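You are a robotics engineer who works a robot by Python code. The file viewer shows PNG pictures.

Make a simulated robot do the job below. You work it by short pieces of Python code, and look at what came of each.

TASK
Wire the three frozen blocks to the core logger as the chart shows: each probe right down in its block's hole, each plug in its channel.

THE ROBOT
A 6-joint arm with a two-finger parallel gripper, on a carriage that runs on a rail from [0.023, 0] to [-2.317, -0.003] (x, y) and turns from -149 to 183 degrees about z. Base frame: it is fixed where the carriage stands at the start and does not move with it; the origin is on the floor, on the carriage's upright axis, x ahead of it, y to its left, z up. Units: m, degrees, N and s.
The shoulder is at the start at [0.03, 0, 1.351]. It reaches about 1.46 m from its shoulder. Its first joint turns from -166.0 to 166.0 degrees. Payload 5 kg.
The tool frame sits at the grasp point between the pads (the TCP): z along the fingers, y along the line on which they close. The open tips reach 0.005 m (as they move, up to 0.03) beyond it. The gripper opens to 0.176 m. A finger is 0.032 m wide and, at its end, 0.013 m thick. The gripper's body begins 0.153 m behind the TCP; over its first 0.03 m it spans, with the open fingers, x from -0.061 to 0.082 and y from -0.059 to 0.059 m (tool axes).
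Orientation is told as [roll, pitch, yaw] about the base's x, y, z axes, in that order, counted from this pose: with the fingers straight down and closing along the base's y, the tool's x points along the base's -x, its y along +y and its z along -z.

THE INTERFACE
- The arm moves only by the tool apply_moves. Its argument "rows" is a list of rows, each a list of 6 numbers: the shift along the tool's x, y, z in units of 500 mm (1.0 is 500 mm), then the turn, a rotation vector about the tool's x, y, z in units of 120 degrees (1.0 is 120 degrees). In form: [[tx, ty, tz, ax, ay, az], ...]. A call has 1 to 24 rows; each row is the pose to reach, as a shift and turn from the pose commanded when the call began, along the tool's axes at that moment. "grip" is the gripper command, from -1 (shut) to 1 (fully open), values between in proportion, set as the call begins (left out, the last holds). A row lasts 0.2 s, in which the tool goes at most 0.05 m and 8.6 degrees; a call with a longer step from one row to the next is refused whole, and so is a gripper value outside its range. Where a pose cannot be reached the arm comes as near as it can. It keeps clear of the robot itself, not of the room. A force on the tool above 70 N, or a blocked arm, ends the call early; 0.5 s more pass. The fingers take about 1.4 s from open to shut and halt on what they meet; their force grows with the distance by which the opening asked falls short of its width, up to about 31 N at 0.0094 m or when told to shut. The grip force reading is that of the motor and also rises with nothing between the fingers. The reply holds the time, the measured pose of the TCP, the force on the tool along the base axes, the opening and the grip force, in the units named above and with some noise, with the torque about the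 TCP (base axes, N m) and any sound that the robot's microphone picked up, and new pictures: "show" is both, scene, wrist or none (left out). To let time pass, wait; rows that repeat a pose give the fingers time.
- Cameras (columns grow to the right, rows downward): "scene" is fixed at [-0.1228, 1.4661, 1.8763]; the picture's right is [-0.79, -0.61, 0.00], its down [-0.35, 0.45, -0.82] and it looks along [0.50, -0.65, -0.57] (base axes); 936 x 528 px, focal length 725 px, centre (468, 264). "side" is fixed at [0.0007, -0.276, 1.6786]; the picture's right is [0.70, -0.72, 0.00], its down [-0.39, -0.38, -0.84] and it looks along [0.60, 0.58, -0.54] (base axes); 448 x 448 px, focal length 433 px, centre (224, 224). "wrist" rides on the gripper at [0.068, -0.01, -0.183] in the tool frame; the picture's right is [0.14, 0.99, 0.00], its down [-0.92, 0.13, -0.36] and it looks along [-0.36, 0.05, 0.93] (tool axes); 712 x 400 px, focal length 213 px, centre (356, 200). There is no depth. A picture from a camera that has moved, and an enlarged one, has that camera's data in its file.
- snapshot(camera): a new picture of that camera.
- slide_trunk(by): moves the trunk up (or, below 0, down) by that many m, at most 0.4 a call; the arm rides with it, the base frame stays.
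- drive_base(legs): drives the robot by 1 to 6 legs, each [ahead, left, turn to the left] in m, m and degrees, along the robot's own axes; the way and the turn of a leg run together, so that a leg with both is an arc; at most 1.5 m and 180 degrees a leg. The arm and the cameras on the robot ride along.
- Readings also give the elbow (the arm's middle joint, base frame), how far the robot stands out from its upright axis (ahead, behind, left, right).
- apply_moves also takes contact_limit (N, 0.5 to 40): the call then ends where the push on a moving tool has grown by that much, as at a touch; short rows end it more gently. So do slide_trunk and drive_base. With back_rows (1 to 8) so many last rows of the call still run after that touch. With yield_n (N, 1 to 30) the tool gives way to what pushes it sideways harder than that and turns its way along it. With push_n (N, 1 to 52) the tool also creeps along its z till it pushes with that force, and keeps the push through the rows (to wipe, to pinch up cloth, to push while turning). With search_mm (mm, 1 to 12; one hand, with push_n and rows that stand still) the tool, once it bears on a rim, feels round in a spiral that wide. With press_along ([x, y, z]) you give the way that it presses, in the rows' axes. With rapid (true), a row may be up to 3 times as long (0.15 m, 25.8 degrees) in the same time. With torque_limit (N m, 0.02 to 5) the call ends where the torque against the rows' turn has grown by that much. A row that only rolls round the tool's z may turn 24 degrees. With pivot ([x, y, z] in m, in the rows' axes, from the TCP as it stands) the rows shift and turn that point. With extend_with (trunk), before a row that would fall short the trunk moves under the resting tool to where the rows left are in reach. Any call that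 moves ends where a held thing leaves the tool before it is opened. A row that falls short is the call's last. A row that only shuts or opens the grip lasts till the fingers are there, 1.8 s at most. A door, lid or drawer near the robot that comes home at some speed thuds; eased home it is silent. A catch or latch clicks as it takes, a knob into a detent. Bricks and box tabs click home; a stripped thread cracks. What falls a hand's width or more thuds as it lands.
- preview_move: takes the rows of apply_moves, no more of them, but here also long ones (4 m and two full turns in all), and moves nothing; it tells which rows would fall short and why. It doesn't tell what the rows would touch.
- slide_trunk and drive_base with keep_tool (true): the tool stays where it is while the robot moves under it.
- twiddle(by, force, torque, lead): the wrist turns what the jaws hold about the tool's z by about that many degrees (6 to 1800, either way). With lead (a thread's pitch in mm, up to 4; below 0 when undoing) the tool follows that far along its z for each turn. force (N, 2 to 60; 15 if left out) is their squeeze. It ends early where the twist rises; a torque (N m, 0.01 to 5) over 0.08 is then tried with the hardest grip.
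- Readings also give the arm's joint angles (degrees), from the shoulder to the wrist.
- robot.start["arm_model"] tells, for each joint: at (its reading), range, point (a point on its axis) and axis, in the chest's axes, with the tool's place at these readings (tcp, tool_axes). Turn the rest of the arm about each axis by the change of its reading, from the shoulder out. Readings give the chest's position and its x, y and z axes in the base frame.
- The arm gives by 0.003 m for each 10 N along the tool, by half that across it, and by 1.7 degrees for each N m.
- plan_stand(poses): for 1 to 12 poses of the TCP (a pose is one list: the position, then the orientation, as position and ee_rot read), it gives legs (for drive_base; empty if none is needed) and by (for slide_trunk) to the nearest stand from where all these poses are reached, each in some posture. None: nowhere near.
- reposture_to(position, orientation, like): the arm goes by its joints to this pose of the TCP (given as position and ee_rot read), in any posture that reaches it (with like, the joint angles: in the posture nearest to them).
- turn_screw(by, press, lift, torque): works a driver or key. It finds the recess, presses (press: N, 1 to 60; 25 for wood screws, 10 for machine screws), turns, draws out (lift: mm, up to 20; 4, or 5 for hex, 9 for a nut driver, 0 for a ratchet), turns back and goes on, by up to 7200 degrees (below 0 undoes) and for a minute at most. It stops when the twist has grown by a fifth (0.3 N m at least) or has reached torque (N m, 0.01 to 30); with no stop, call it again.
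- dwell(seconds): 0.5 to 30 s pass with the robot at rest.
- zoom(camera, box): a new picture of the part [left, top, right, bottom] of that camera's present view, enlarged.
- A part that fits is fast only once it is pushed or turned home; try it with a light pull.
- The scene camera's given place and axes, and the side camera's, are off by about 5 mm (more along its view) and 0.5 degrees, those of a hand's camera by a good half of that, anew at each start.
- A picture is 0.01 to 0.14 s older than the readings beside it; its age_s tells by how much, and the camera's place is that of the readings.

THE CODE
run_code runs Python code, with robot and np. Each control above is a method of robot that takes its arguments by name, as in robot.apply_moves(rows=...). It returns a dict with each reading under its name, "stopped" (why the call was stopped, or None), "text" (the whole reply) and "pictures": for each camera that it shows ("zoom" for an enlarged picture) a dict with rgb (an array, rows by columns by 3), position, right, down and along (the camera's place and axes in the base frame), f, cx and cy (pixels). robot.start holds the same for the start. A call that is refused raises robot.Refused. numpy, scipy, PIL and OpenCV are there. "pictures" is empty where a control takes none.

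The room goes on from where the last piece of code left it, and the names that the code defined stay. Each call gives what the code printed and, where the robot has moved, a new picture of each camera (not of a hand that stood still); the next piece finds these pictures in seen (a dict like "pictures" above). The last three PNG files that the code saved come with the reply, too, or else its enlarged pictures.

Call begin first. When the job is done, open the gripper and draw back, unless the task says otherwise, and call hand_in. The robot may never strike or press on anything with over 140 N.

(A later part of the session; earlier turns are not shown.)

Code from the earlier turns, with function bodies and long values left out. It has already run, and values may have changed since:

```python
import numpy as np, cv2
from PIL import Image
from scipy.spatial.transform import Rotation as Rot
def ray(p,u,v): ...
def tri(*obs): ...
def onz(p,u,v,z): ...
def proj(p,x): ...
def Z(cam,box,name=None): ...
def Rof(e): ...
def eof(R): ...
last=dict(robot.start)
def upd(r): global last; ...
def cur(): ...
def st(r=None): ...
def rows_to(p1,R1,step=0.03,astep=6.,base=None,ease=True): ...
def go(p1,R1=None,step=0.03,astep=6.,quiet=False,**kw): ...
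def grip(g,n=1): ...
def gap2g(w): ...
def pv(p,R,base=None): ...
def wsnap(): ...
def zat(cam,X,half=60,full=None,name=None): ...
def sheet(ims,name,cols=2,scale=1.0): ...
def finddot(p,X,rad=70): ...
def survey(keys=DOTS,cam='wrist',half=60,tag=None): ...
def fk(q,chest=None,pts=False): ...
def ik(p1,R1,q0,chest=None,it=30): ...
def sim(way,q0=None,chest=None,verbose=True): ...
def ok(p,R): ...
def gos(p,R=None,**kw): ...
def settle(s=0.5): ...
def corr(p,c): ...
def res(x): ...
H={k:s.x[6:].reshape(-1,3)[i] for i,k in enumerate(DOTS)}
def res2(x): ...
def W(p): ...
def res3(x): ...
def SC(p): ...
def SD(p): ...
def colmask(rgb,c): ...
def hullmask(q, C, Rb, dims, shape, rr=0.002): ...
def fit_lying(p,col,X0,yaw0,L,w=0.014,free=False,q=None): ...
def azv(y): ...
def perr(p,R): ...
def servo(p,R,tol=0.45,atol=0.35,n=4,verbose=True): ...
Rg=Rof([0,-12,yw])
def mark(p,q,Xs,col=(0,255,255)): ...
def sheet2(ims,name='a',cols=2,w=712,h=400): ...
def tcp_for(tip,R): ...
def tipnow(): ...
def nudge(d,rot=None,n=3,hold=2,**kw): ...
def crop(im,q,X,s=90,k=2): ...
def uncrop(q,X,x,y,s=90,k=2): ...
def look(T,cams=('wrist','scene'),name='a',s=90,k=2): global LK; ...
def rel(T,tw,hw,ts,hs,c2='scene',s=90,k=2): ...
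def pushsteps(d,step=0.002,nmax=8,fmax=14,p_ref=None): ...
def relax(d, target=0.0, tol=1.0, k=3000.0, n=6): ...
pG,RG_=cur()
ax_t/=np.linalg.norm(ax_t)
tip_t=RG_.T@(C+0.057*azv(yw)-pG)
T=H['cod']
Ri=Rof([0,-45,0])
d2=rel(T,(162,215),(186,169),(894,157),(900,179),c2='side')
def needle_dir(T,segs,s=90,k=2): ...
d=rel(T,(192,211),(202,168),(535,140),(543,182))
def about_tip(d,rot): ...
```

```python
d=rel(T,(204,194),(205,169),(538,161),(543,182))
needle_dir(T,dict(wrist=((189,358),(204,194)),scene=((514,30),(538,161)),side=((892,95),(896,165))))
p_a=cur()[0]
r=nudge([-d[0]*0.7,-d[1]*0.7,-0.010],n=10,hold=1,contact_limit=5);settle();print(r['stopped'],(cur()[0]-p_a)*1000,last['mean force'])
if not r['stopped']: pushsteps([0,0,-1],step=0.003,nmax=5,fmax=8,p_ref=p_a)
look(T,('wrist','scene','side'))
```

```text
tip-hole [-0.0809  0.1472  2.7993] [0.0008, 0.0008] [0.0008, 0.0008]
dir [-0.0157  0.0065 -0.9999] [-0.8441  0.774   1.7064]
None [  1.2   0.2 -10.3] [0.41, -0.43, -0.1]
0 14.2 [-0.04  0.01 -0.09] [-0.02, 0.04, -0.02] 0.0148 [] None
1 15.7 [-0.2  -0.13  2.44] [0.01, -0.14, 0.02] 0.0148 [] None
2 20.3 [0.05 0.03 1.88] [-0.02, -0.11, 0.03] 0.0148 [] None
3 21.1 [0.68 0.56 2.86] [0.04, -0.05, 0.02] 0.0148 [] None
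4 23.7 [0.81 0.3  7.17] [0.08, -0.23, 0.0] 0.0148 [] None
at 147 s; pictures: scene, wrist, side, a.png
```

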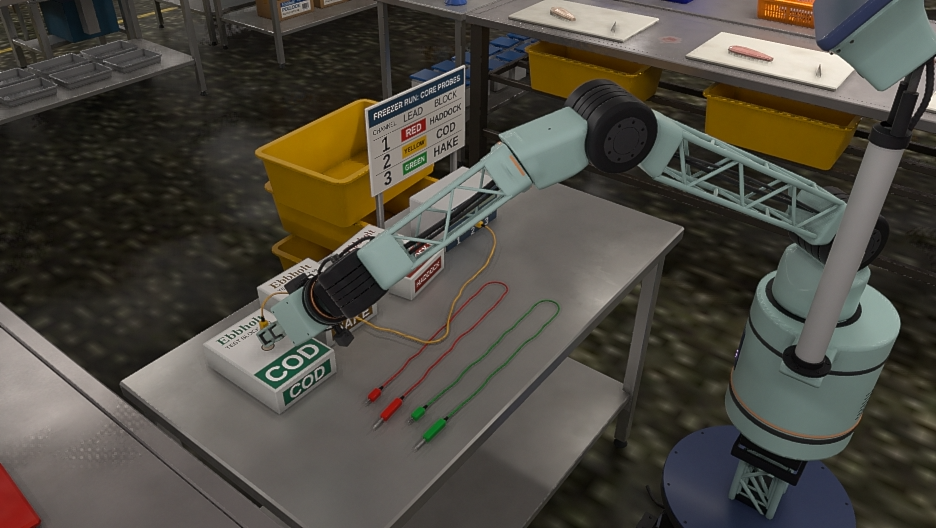

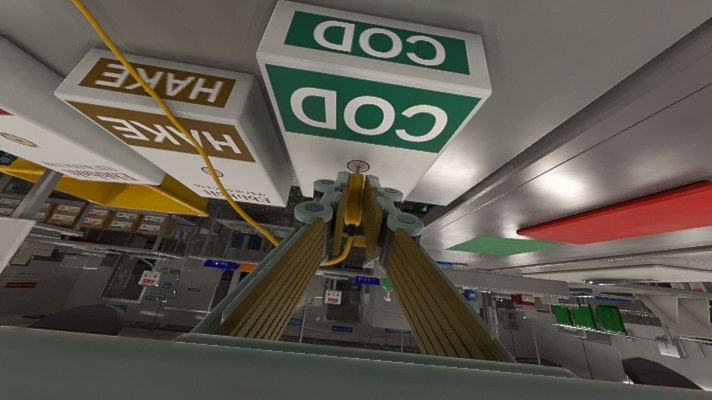

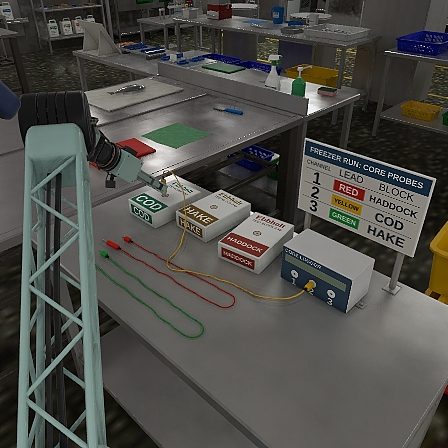

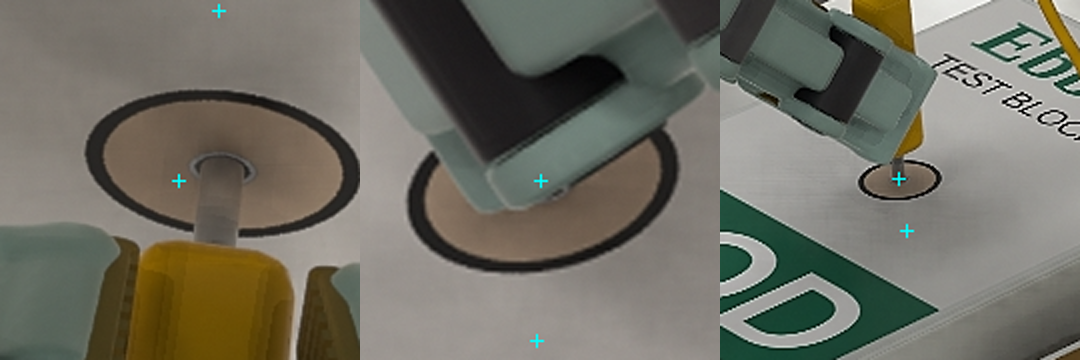

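```python
pushsteps([0,0,-1],step=0.002,nmax=9,fmax=17,p_ref=p_a)
look(T,('wrist','scene','side'))
```

```text
0 24.0 [ 0.58 -0.41  9.29] [-0.04, -0.15, -0.04] 0.0148 [] None
1 27.5 [ 0.23 -1.27  7.73] [-0.01, -0.12, -0.03] 0.0148 [] None
2 28.4 [ 0.33 -0.65  7.42] [-0.02, 0.05, -0.06] 0.0148 [] None
3 30.6 [-0.42 -1.03  7.37] [-0.01, -0.12, -0.02] 0.0148 [] None
4 32.5 [-0.59 -1.53  6.67] [-0.07, -0.24, -0.01] 0.0148 [] None
5 34.1 [ 0.86 -0.19  8.27] [-0.06, -0.17, 0.01] 0.0148 ['heard: snap'] None
6 34.2 [ 1.67  0.02 10.08] [0.01, -0.2, 0.01] 0.0148 [] None
7 34.3 [ 1.54 -0.68 14.45] [0.02, -0.22, -0.02] 0.0148 [] None
8 34.3 [-0.78 -1.74 19.38] [-0.11, -0.22, -0.06] 0.0148 [] None
at 157 s; pictures: scene, wrist, side, a.png
```

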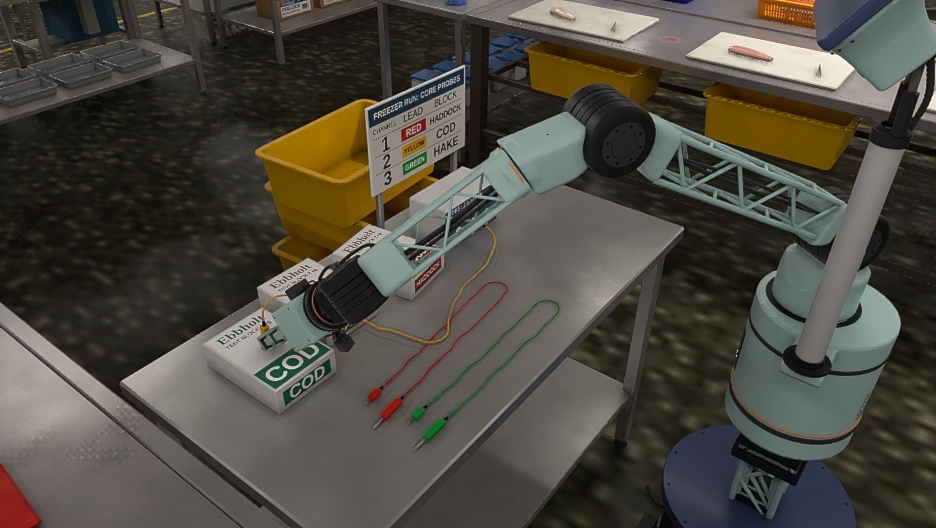

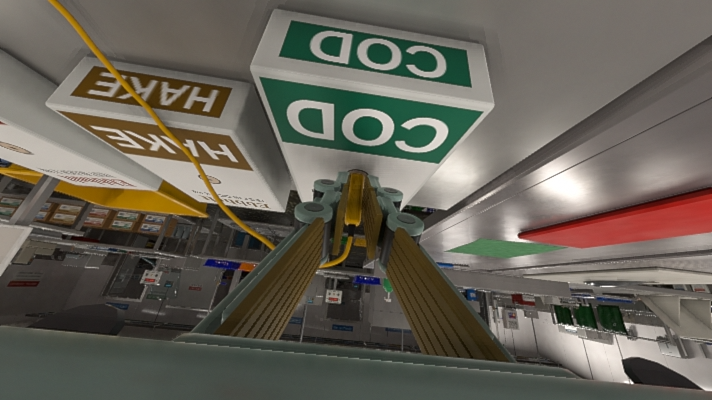

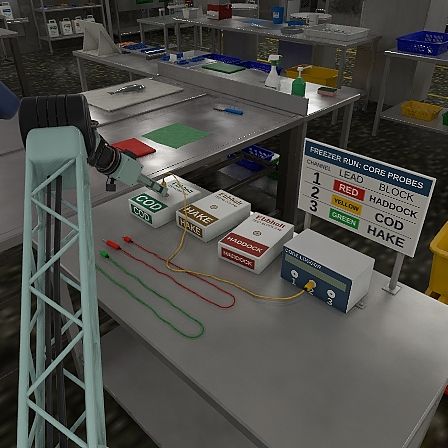

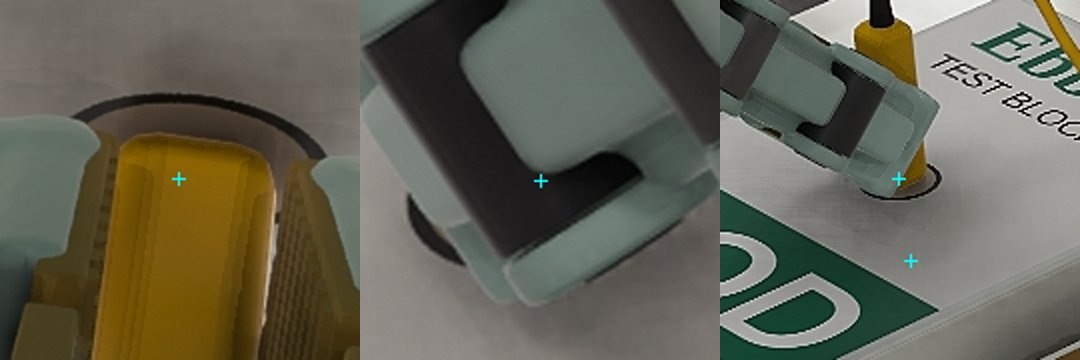

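```python
relax([0,0,-1],-3.0,k=2500,n=8);relax([0,0,-1],0.5,k=2500)
grip(gap2g(0.03));settle();st()
gos(cur()[0]+[-0.06,0,0.03],step=0.008)
gos(cur()[0]+[-0.04,0,0.06],step=0.015)
z1=zat('wrist',T+[0,0,0.03],90);z2=zat('scene',T+[0,0,0.03],60);z3=zat('side',T+[0,0,0.03],38);sheet2([z1,z2,z3])
```

```text
relax 7 [ 0.13  0.49 -1.39] [0.8132 0.8385 0.95  ]
relax 1 [ 1.02 -1.12  0.4 ] [0.8137 0.8385 0.9488]
t 171.4 p [0.8121 0.8388 0.9493] e [0.2, -46.5, 0.0] F [0.6, 0.1, -0.4] T [-0.04, 0.03, -0.02] gap 0.0301 0.1 j [-57.1, 57.9, 0.0, 64.1, -58.3, 45.5, 95.4] stop None
t 173.7 p [0.7541 0.838  0.9787] e [0.3, -46.5, 0.0] F [-0.2, -0.1, 0.1] T [-0.04, 0.02, 0.02] gap 0.0301 0.0 j [-60.1, 53.7, 0.0, 70.0, -59.5, 46.7, 99.2] stop None
t 175.2 p [0.7137 0.839  1.0385] e [0.3, -46.5, 0.0] F [0.7, -0.1, 0.2] T [-0.03, 0.0, -0.05] gap 0.0301 0.1 j [-62.2, 49.2, 0.0, 71.9, -57.1, 49.5, 97.5] stop None
at 175 s; pictures: scene, wrist, side, a.png
```

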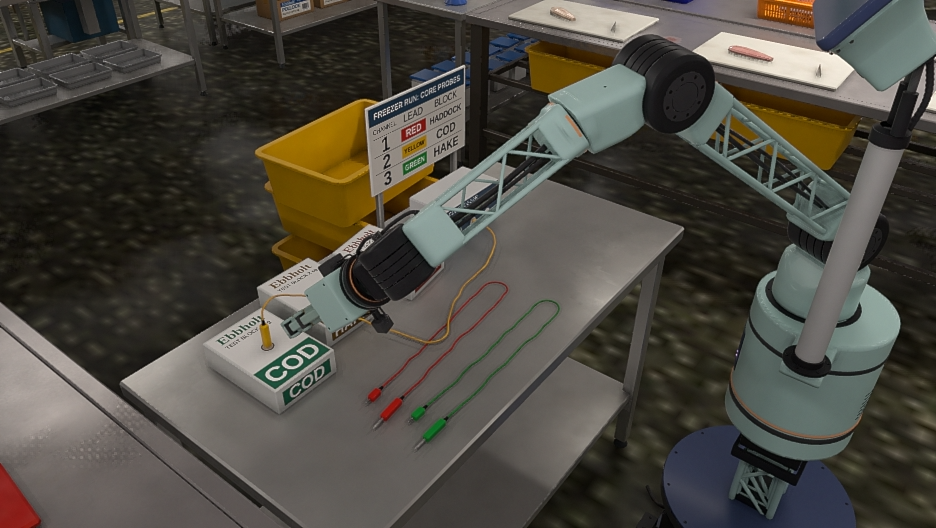

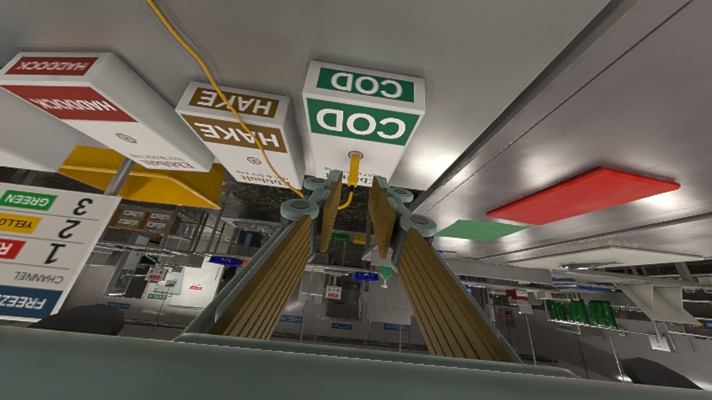

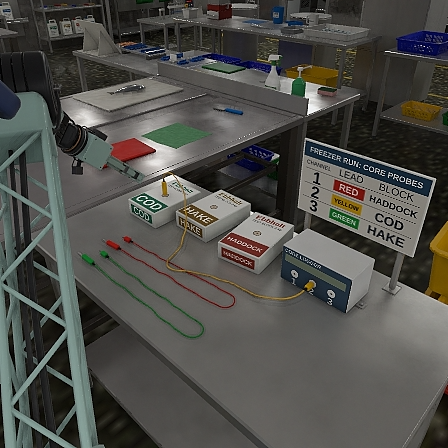

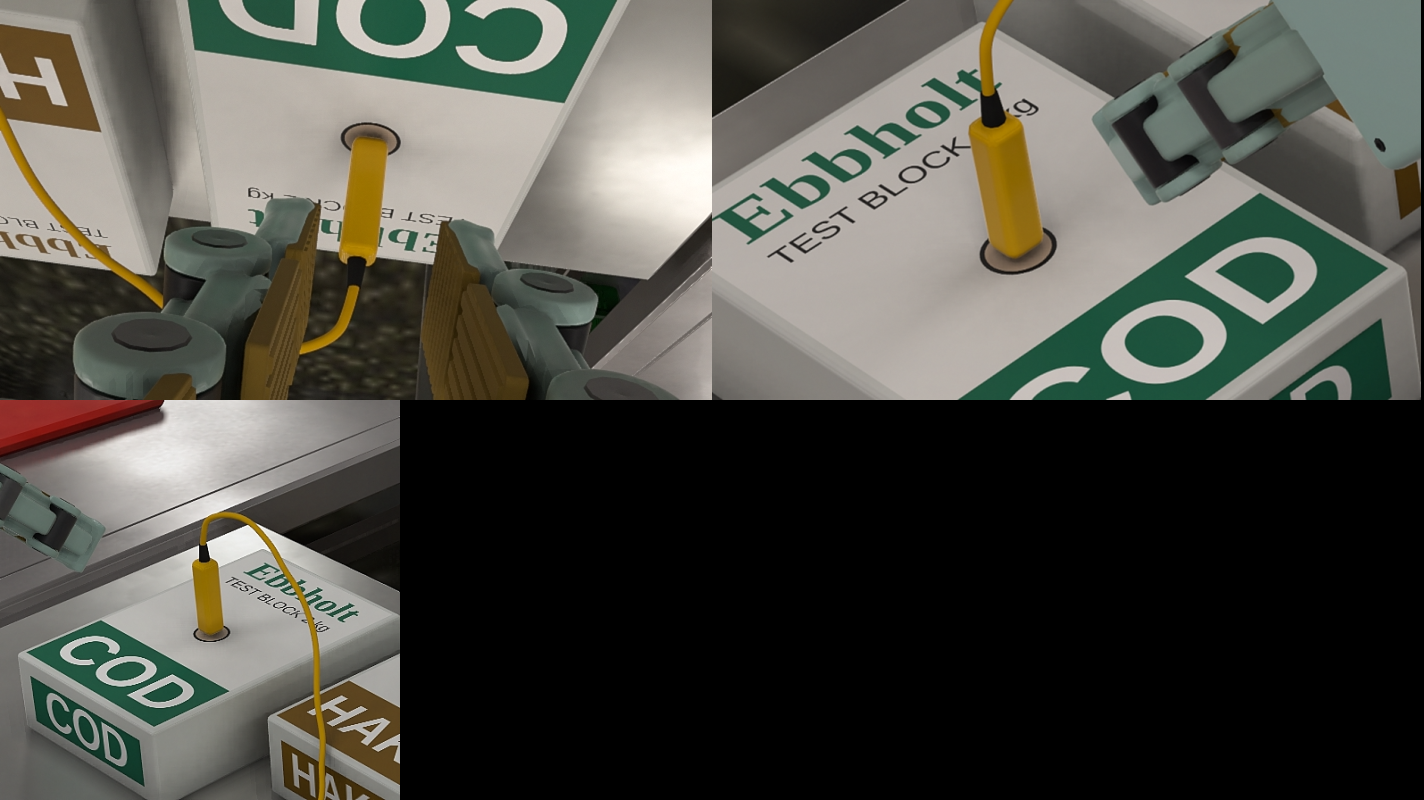

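```python
old=LK['side'];new=zat('side',T,38);print(old['cx'],old['cy'],new['cx'],new['cy'],old['f'])
u,v=np.round(proj(old,T+[0,0,0.035])).astype(int)
A=old['rgb'][v-70:v+70,u-45:u+45];B=new['rgb'][v-70:v+70,u-45:u+45]
big=lambda i:cv2.resize(i,None,fx=5,fy=5,interpolation=cv2.INTER_CUBIC)
S=np.hstack([big(A),big(B)]);
for y in range(0,700,50):S[y,::6]=(0,255,255)
Image.fromarray(S).save('a.png')
print('px per mm',np.linalg.norm(proj(old,T+[0,0,0.056])-proj(old,T+[0,0,0.055]))*5)
```

```text
577.7 389.1 577.7 389.1 2552.1
px per mm 7.415097388749806
at 175 s; pictures: a.png
```

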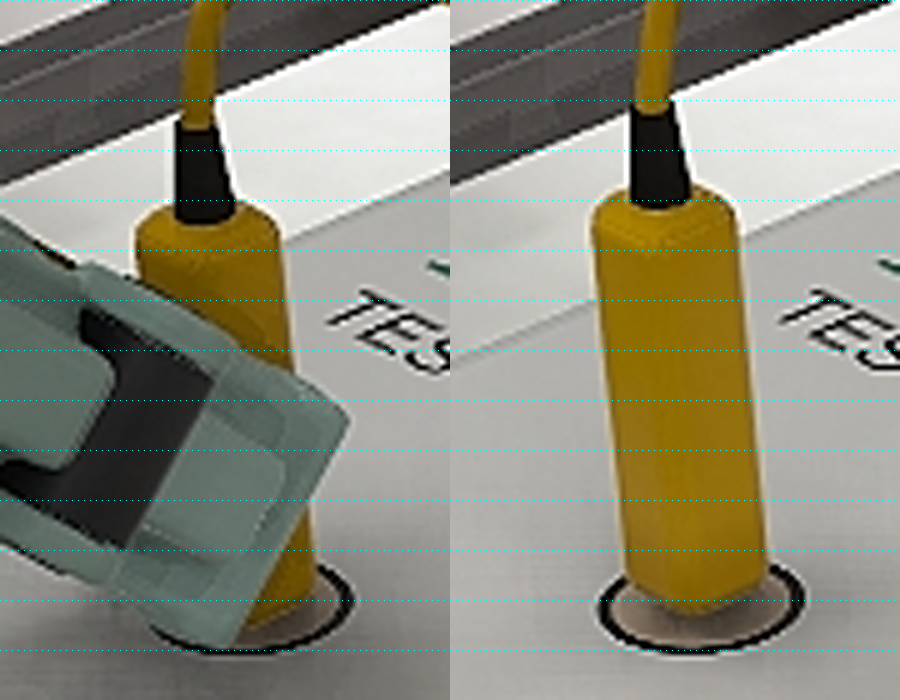

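```python
Rr=Rof([0.1,-46.4,0]);pr=np.array([0.8127,0.8387,0.9505])
gos(pr+[-0.06,0,0.03],Rr,step=0.015)
gos(pr+[-0.03,0,0.012],Rr,step=0.008)
gos(pr,Rr,step=0.004,contact_limit=4);settle();st()
z1=zat('wrist',T+[0,0,0.02],60);z3=zat('side',T+[0,0,0.03],38);sheet2([z1,z3])
```

```text
t 176.7 p [0.751  0.8374 0.9809] e [-0.1, -46.3, -0.1] F [-0.3, 0.1, 0.0] T [0.05, -0.05, 0.04] gap 0.0301 0.0 j [-60.2, 53.6, 0.0, 69.8, -58.7, 47.3, 98.6] stop None
t 178.0 p [0.783  0.8397 0.9628] e [-0.1, -46.2, -0.1] F [0.4, -0.3, -0.4] T [0.0, -0.02, -0.02] gap 0.0301 0.1 j [-58.6, 56.0, 0.0, 66.5, -58.2, 46.6, 96.6] stop None
t 180.2 p [0.8134 0.8387 0.9498] e [0.3, -46.5, 0.1] F [0.1, 1.3, -0.1] T [-0.05, 0.04, -0.01] gap 0.0301 0.2 j [-57.1, 57.9, 0.0, 64.0, -58.4, 45.3, 95.2] stop None
t 180.7 p [0.8132 0.8387 0.95  ] e [0.4, -46.6, 0.2] F [-1.1, -0.6, -0.1] T [-0.06, 0.0, -0.01] gap 0.0301 0.0 j [-57.1, 57.8, 0.0, 64.1, -58.6, 45.2, 95.4] stop None
at 181 s; pictures: scene, wrist, side, a.png
```

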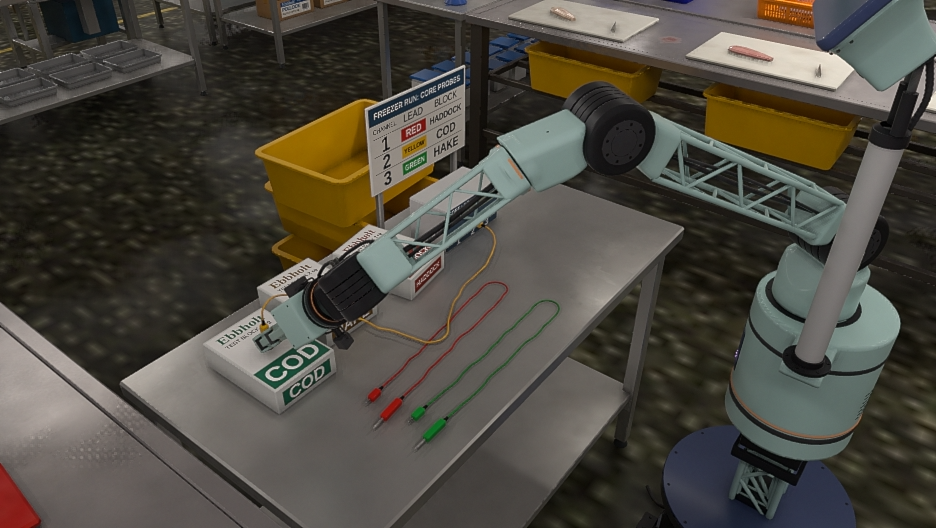

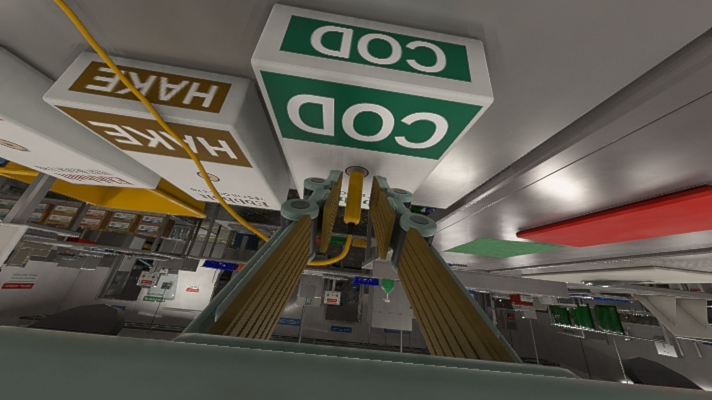

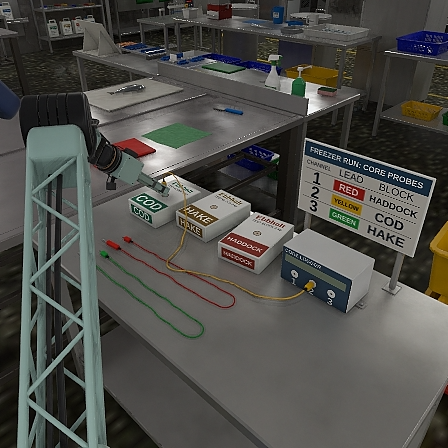

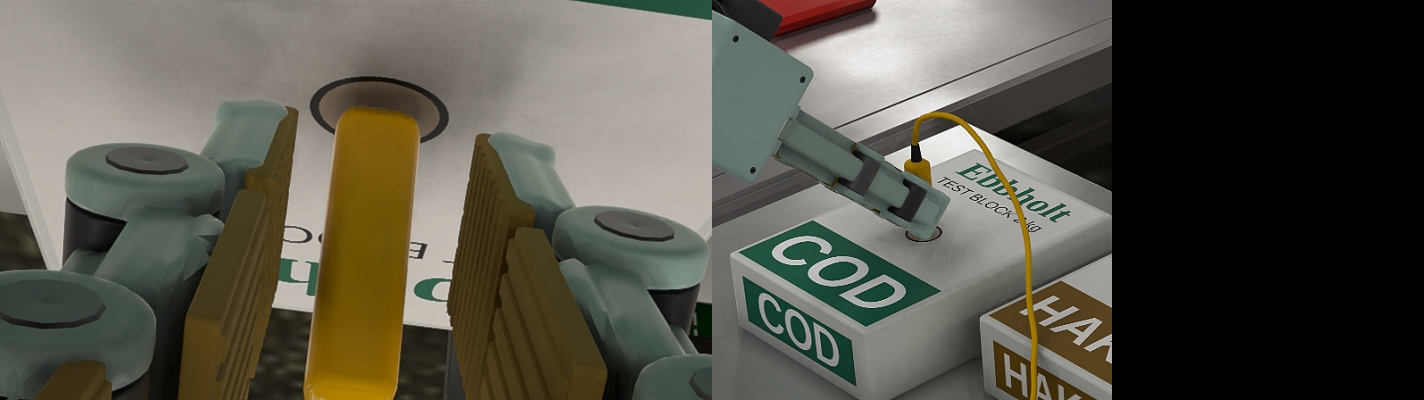

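```python
nudge([0,-0.0005,0.001],n=1,hold=1)
grip(-1);settle();print(last['mean force'],last['finger_gap'])
p_a=cur()[0]
pushsteps([0,0,-1],step=0.002,nmax=9,fmax=16,p_ref=p_a)
bot=zat('side',T,38)
relax([0,0,-1],4.0,tol=1.5,k=2500)
grip(gap2g(0.03));settle();st()
gos(cur()[0]+[-0.06,0,0.03],step=0.008)
gos(cur()[0]+[-0.04,0,0.06],step=0.015)
def cmp(imgs,q,X,name='a',hw=45,hh=70,k=4):
    u,v=np.round(proj(q,X)).astype(int)
    S=np.hstack([cv2.resize(np.pad(i['rgb'],((hh,hh),(hw,hw),(0,0)))[v:v+2*hh,u:u+2*hw],None,fx=k,fy=k,interpolation=cv2.INTER_CUBIC) for i in imgs])
    for y in range(0,S.shape[0],40):S[y,::6]=(0,255,255)
    Image.fromarray(S).save(name+'.png')
new2=zat('side',T,38);cmp([old,new,bot,new2],old,T+[0,0,0.035])
REF={'cod':new2}
```

```text
[0.07, -0.03, -0.17] 0.0151
0 0.1 [-0.26 -0.47  4.2 ] [0.01, -0.09, 0.02] 0.0151 [] None
1 0.2 [ 0.32 -0.45  7.54] [0.0, -0.12, -0.06] 0.0151 [] None
2 2.4 [-2.08 -0.99  8.75] [-0.01, -0.06, 0.0] 0.0149 [] None
3 2.5 [-2.04 -1.83 13.13] [-0.02, -0.08, -0.02] 0.0149 [] None
4 2.5 [-1.65 -2.59 16.83] [-0.07, -0.14, -0.06] 0.0149 [] None
relax 3 [ 0.67 -0.79  4.42] [0.8127 0.8393 0.9494]
t 193.6 p [0.8135 0.8395 0.9483] e [0.0, -46.4, 0.4] F [0.1, -0.4, 0.4] T [-0.04, 0.01, 0.02] gap 0.0299 0.0 j [-57.1, 58.0, 0.0, 64.0, -58.3, 45.4, 95.0] stop None
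t 195.9 p [0.7534 0.8381 0.9776] e [0.2, -46.5, 0.3] F [0.2, 0.0, -0.3] T [0.01, -0.03, 0.03] gap 0.0299 0.1 j [-60.1, 53.6, 0.0, 70.4, -59.8, 46.4, 99.4] stop None
t 197.4 p [0.714  0.8379 1.0379] e [0.2, -46.5, 0.3] F [0.2, -0.6, 0.2] T [0.01, 0.02, 0.01] gap 0.0299 0.1 j [-62.2, 49.1, 0.0, 72.4, -57.5, 49.2, 97.7] stop None
at 197 s; pictures: scene, wrist, side, a.png
```

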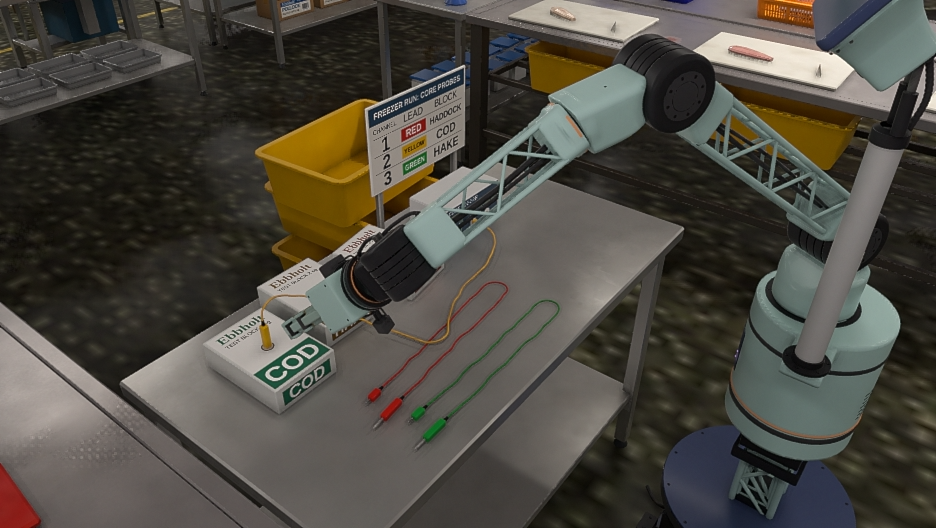

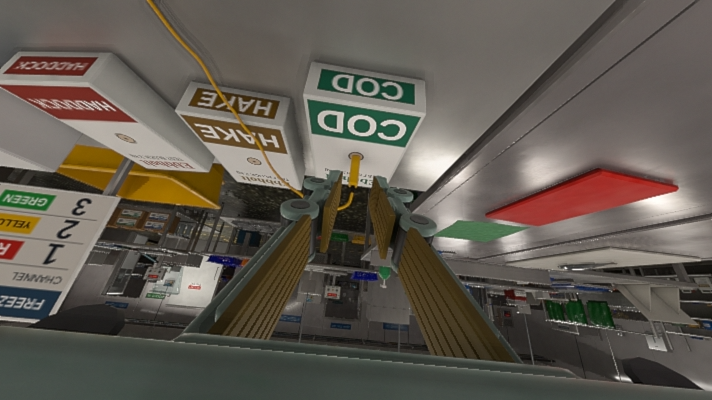

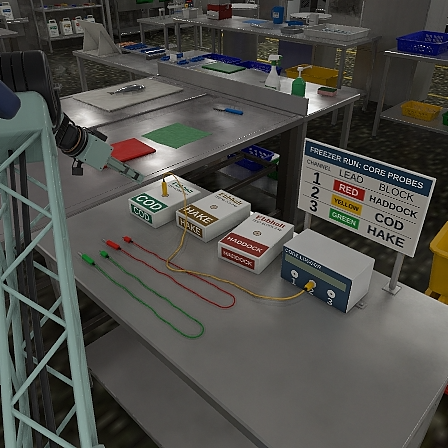

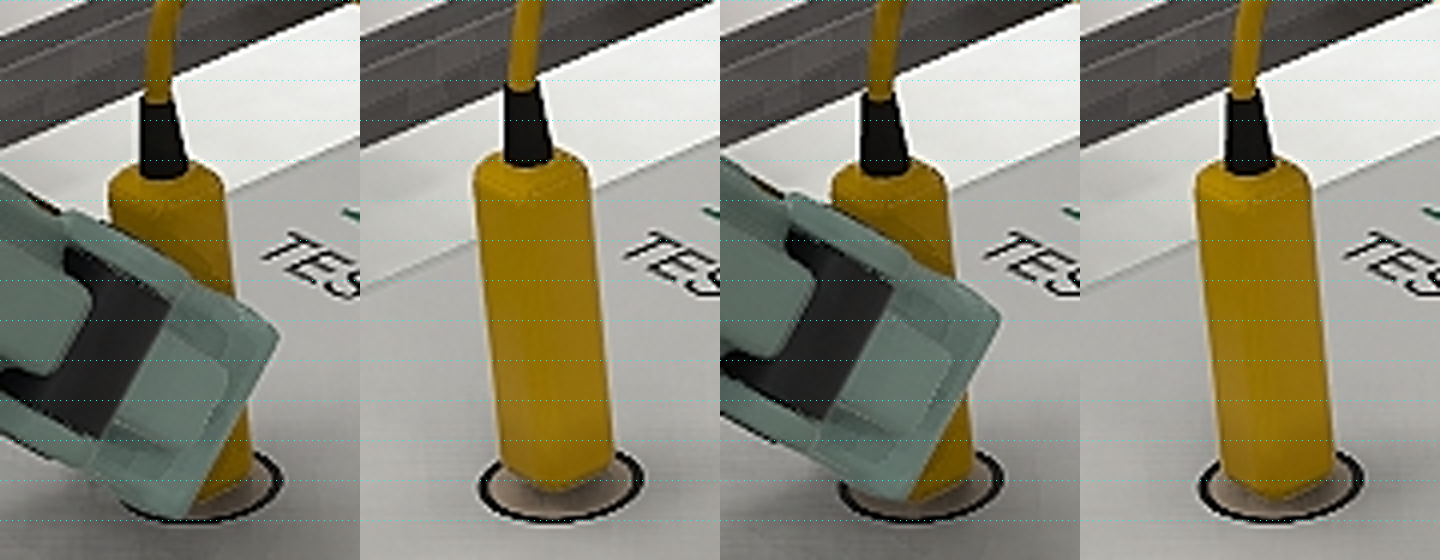

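```python
C=np.array([0.616,0.769,0.857]);yw=97
sim([([0.64,0.78,1.05],[0,-15,45]),(C+[0,0,0.1],[0,-5,yw]),(C+[0,0,0.03],[0,-12,yw])])
gos([0.64,0.78,1.05],[0,-15,45],grip=gap2g(0.04))
gos(C+[0,-0.01,0.09],[0,-5,yw]);settle()
zp=zat('wrist',C,60);c=fit_lying(zp,'r',C,yw,0.028,w=0.015,free=True)
z2=Z('scene',[330,240,570,460])
sheet2([c[2],z2])
```

```text
[0.64 0.78 1.05] [  0. -15.  45.] q [-53.  41.  75.  -3.  49.   9.] minwrist 39 margin 66 err 0.0
[0.616 0.769 0.957] [-0. -5. 97.] q [-51.  48.  71.   4.  57. -48.] minwrist 49 margin 58 err 0.0001
[0.616 0.769 0.887] [  0. -12.  97.] q [-50.  49.  79.  13.  44. -56.] minwrist 44 margin 63 err 0.0
t 200.0 p [0.6383 0.7793 1.049 ] e [0.2, -15.3, 45.1] F [0.4, -0.7, -0.2] T [-0.01, 0.03, 0.01] gap 0.04 0.1 j [-52.7, 41.2, 0.0, 75.4, -2.5, 48.2, 8.9] stop None
t 202.4 p [0.6164 0.7611 0.9482] e [-0.1, -4.7, 96.9] F [0.9, 0.0, -0.5] T [0.02, 0.02, 0.01] gap 0.04 0.1 j [-51.2, 48.1, 0.0, 72.8, 4.1, 55.7, -47.9] stop None
fit r [0.6177 0.7692] yaw 96.41 [0.0249 0.0142] rms 0.89
at 203 s; pictures: scene, wrist, side, a.png
```

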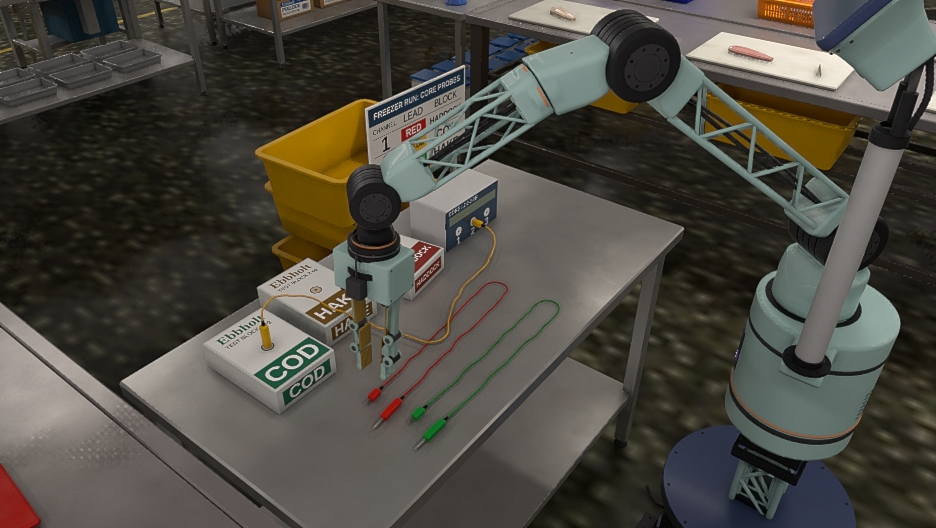

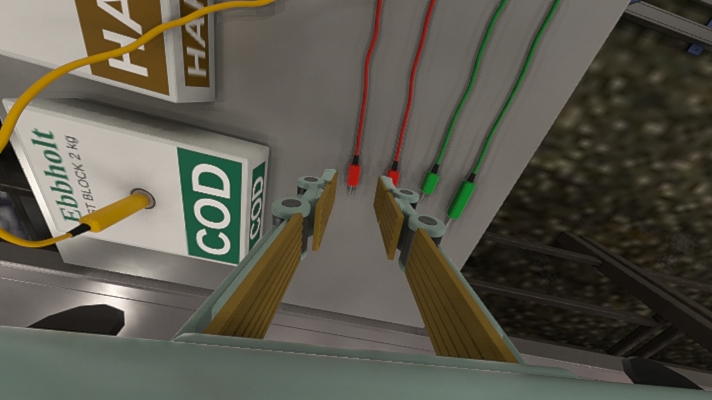

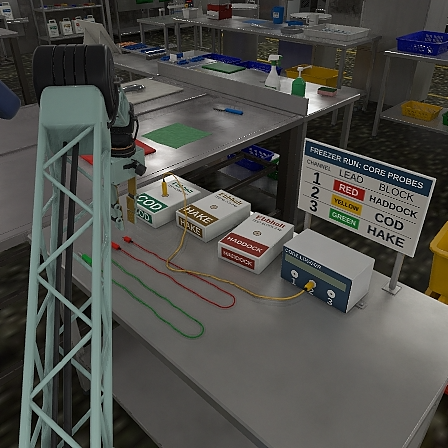

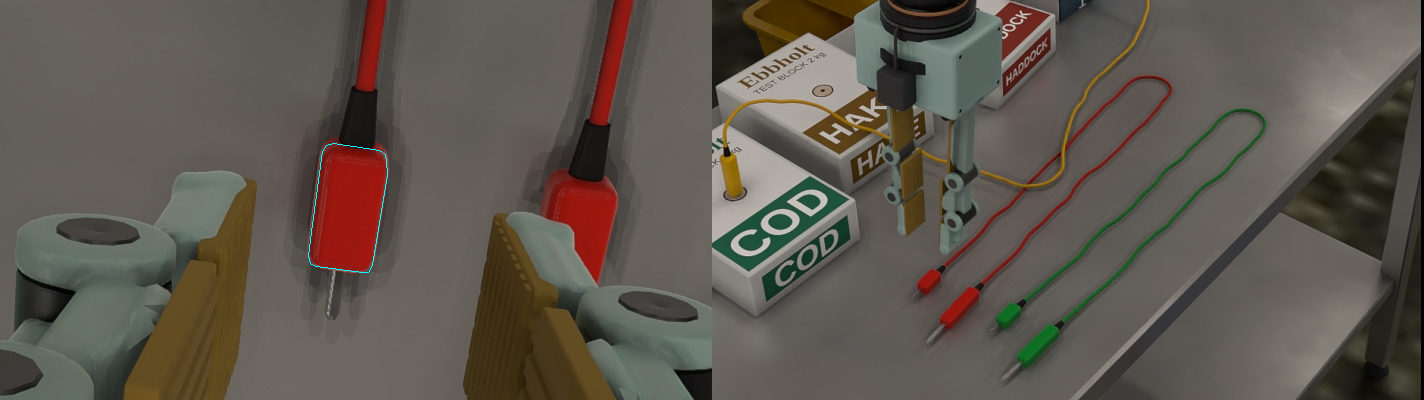

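```python
def pick_plug(front,yw):
    global pG,RG_,tip_t,ax_t,Rg
    pg=front-0.0245*azv(yw);pg[2]=0.8815;Rg=Rof([0,-12,yw])
    gos(pg+[0,0,0.018],Rg,step=0.008,grip=gap2g(0.028),quiet=True);settle()
    e=perr(pg+[0,0,0.018],Rg);print(e)
    r=nudge([e[0][0]/2000,e[0][1]/2000,-0.023],n=14,hold=0,contact_limit=3);print(r['stopped']);settle();st()
    nudge([0,0,0.0006],n=1,hold=1)
    return zat('wrist',front,60),zat('scene',front,45)
yw=c[1];front=c[0]+0.0128*azv(yw)
z1,z2=pick_plug(front,yw);sheet2([z1,z2])
```

```text
(array([-0.725 ,  1.1216,  1.    ]), array([0.3975, 0.0446, 0.0096]))
stopped in row 13: the force on the tool changed by as much as was asked; the commanded pose now lies on the row's line, as far along as the tool got
t 208.8 p [0.6201 0.7567 0.883 ] e [0.1, -12.0, 96.4] F [0.9, 0.3, 1.1] T [0.02, -0.02, 0.0] gap 0.0276 0.1 j [-49.0, 49.2, 0.0, 80.4, 13.2, 43.1, -56.5] stop None
at 209 s; pictures: scene, wrist, side, a.png
```

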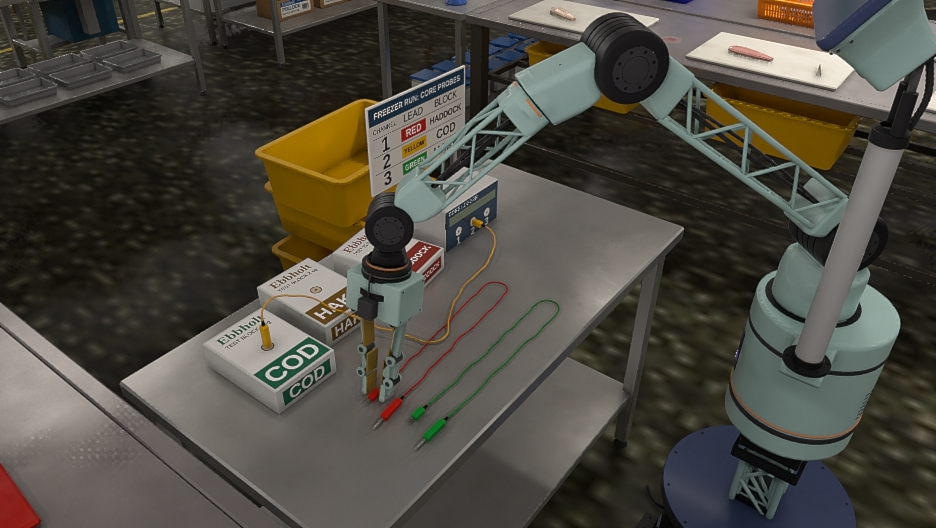

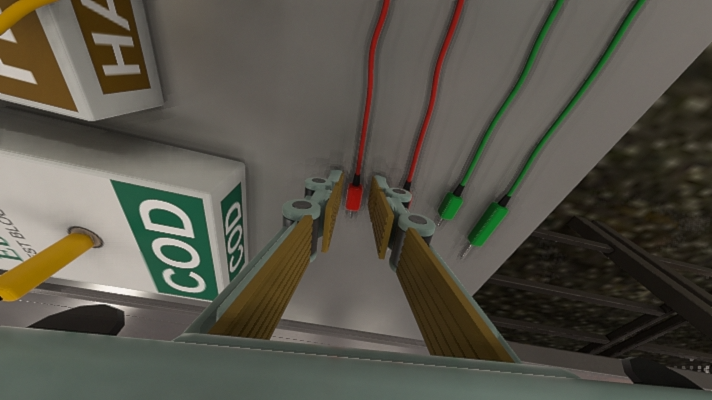

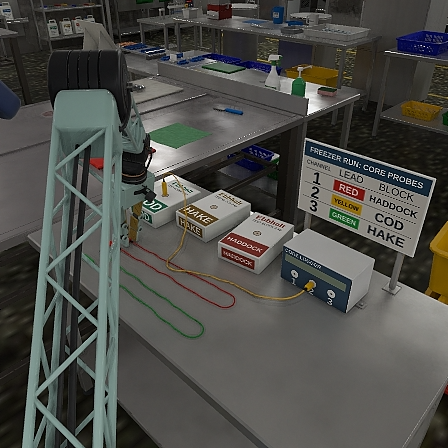

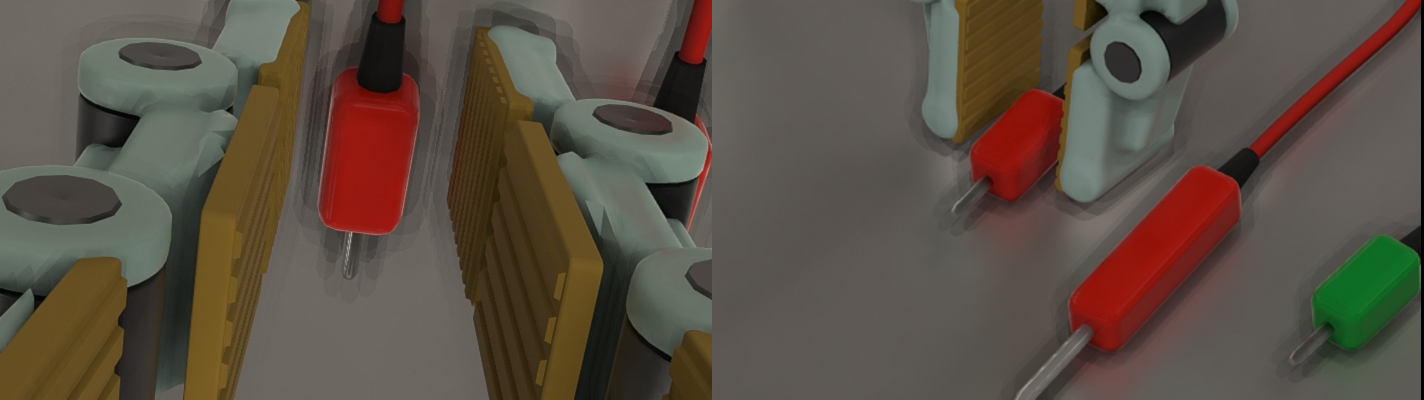

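```python
grip(-1);settle();st()
pG,RG_=cur();tip_t=RG_.T@(front+0.014*azv(yw)-pG);tip_t[1]=0;tip_t[2]+=0.002;print(tip_t)
gos(pG+[0,0,0.03],Rg,step=0.008)
gos([0.57,0.70,1.03],[0,-12,90],step=0.012,astep=3)
gos([0.57,0.60,1.08],[0,-12,70],step=0.012,astep=3)
z1=Z('scene',[330,240,570,460]);z2=Z('side',[70,190,330,380]);sheet2([z1,z2])
```

```text
t 210.6 p [0.6192 0.7562 0.8824] e [0.1, -12.0, 96.4] F [0.6, 0.0, -0.6] T [0.02, -0.01, 0.01] gap 0.0145 30.5 j [-49.0, 49.1, 0.0, 80.6, 13.2, 43.0, -56.5] stop None
[-0.0339  0.      0.0347]
t 211.9 p [0.6183 0.756  0.9129] e [0.2, -11.9, 96.4] F [0.2, 0.5, -0.4] T [-0.04, 0.0, 0.07] gap 0.0145 31.0 j [-49.0, 47.6, 0.0, 79.6, 12.6, 45.5, -55.7] stop None
t 214.6 p [0.5705 0.6997 1.0295] e [0.0, -12.0, 90.3] F [0.6, -0.5, -0.2] T [0.01, -0.02, 0.0] gap 0.0145 30.2 j [-49.4, 35.8, 0.0, 88.4, 10.7, 47.2, -47.7] stop None
t 217.2 p [0.5679 0.6018 1.0801] e [-0.2, -12.0, 70.4] F [0.2, 0.5, 0.0] T [-0.01, 0.0, -0.02] gap 0.0145 30.6 j [-46.2, 26.9, 0.0, 98.4, 6.8, 43.8, -28.6] stop None
at 217 s; pictures: scene, wrist, side, a.png
```

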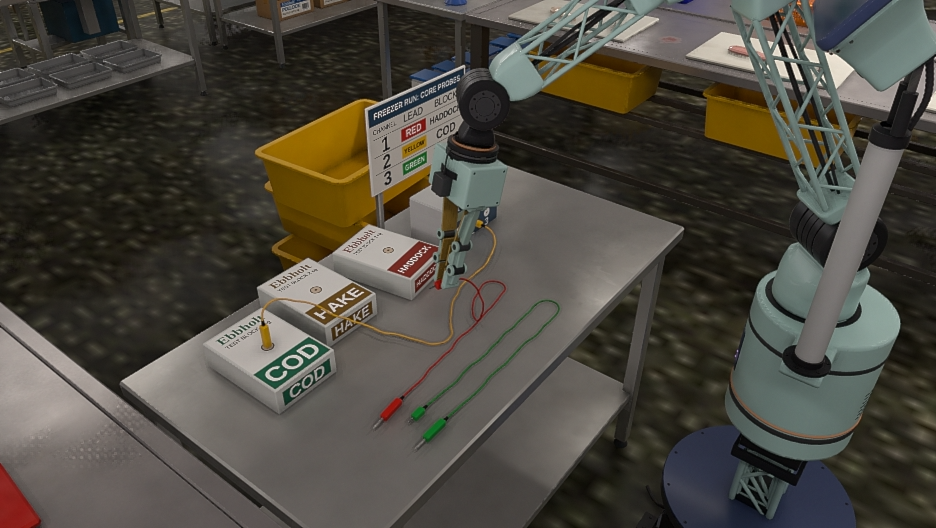

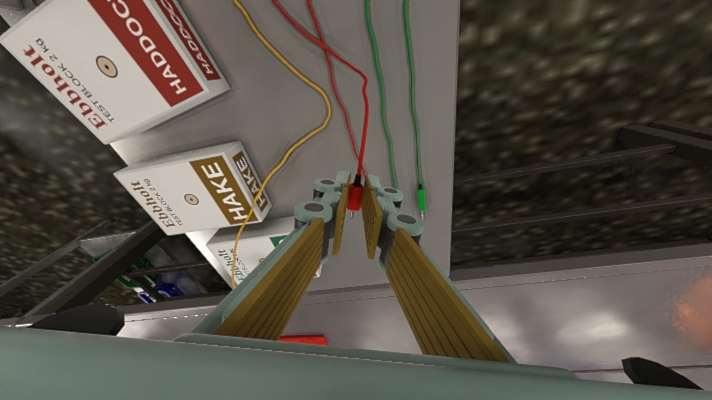

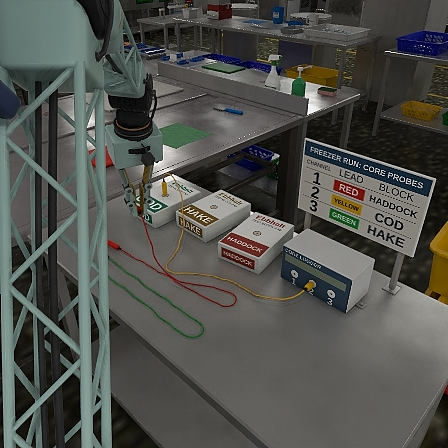

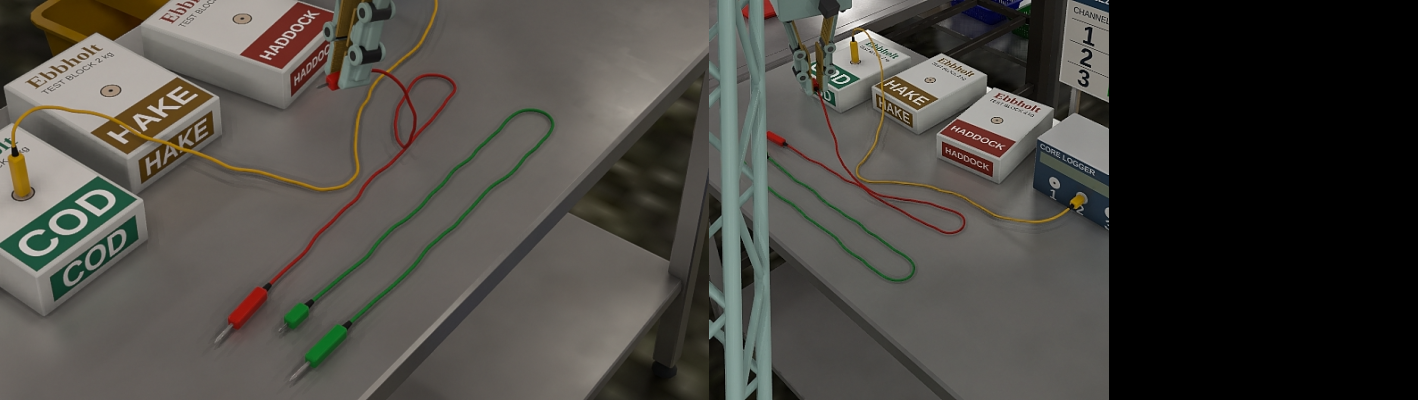

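```python
T=H['s1'];Ri=Rof([0,-12,0.2])
gos([0.69,0.44,1.05],[0,-12,40],step=0.015,astep=3)
gos([0.74,0.25,1.0],Ri,step=0.015,astep=3)
gos(tcp_for(T+[-0.03,0,0],Ri),Ri,step=0.01)
gos(tcp_for(T+[-0.006,0,0],Ri),Ri,step=0.004);settle();print((tipnow()-T)*1000)
look(T,('wrist','scene','side'))
```

```text
t 220.7 p [0.6913 0.4406 1.0496] e [-0.2, -12.1, 39.7] F [-0.5, -0.1, 0.5] T [0.07, 0.01, 0.0] gap 0.0151 30.5 j [-33.2, 27.0, 0.0, 102.8, 2.0, 38.4, -7.9] stop None
t 224.0 p [0.7399 0.2488 0.9982] e [0.2, -11.6, 0.3] F [0.2, 0.3, 0.1] T [0.01, 0.04, -0.02] gap 0.0151 30.6 j [-21.0, 27.2, 0.0, 110.2, -7.4, 31.8, 26.6] stop None
t 226.3 p [0.7501 0.2473 0.9164] e [0.0, -12.2, -0.2] F [0.3, -0.3, 0.7] T [0.02, -0.01, -0.02] gap 0.0151 30.8 j [-20.8, 32.9, 0.0, 112.6, -11.0, 23.4, 30.6] stop None
t 227.9 p [0.7732 0.2458 0.916 ] e [-0.1, -12.0, 0.4] F [1.1, 0.0, -0.3] T [-0.03, 0.04, 0.01] gap 0.0151 30.3 j [-20.0, 34.3, 0.0, 109.4, -9.6, 25.3, 27.9] stop None
[-7.4153 -0.2241  0.2561]
at 228 s; pictures: scene, wrist, side, a.png
```

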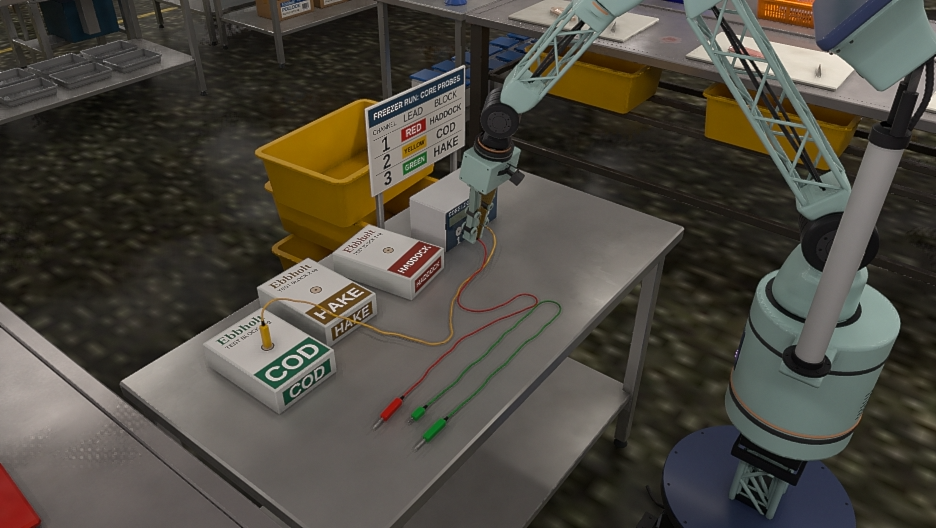

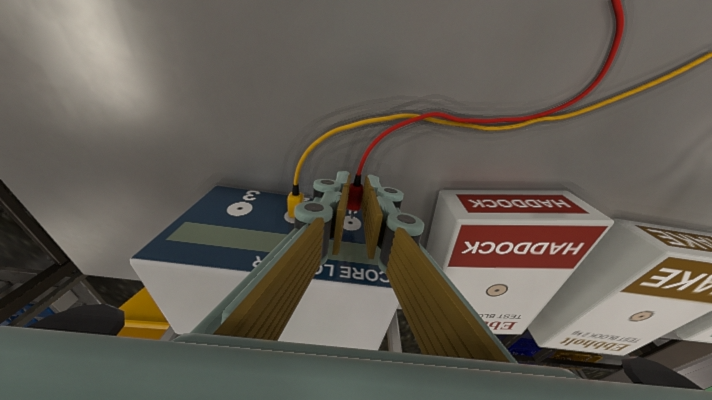

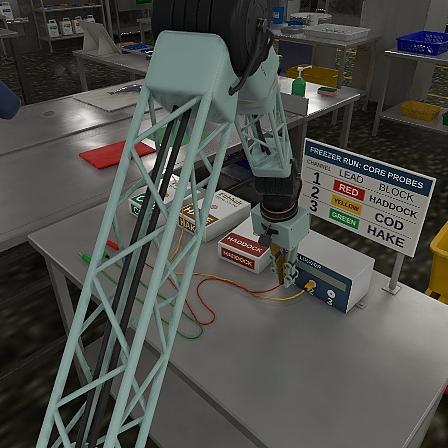

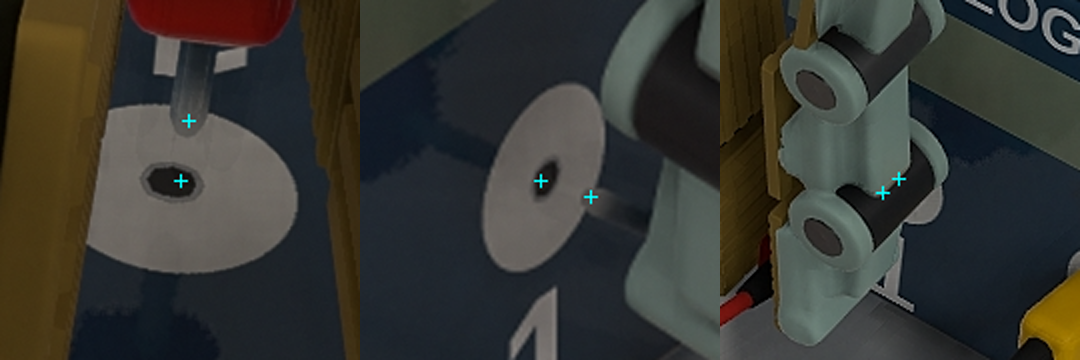

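```python
d=rel(T,(188,135),(172,182),(581,197),(546,180))
nudge([-d[0]-0.002,-d[1],-d[2]]);settle()
look(T)
```

```text
tip-hole [-5.992   0.7274  0.2374] [0.0003, 0.0003] [0.0003, 0.0003]
at 230 s; pictures: scene, wrist, side, a.png
```

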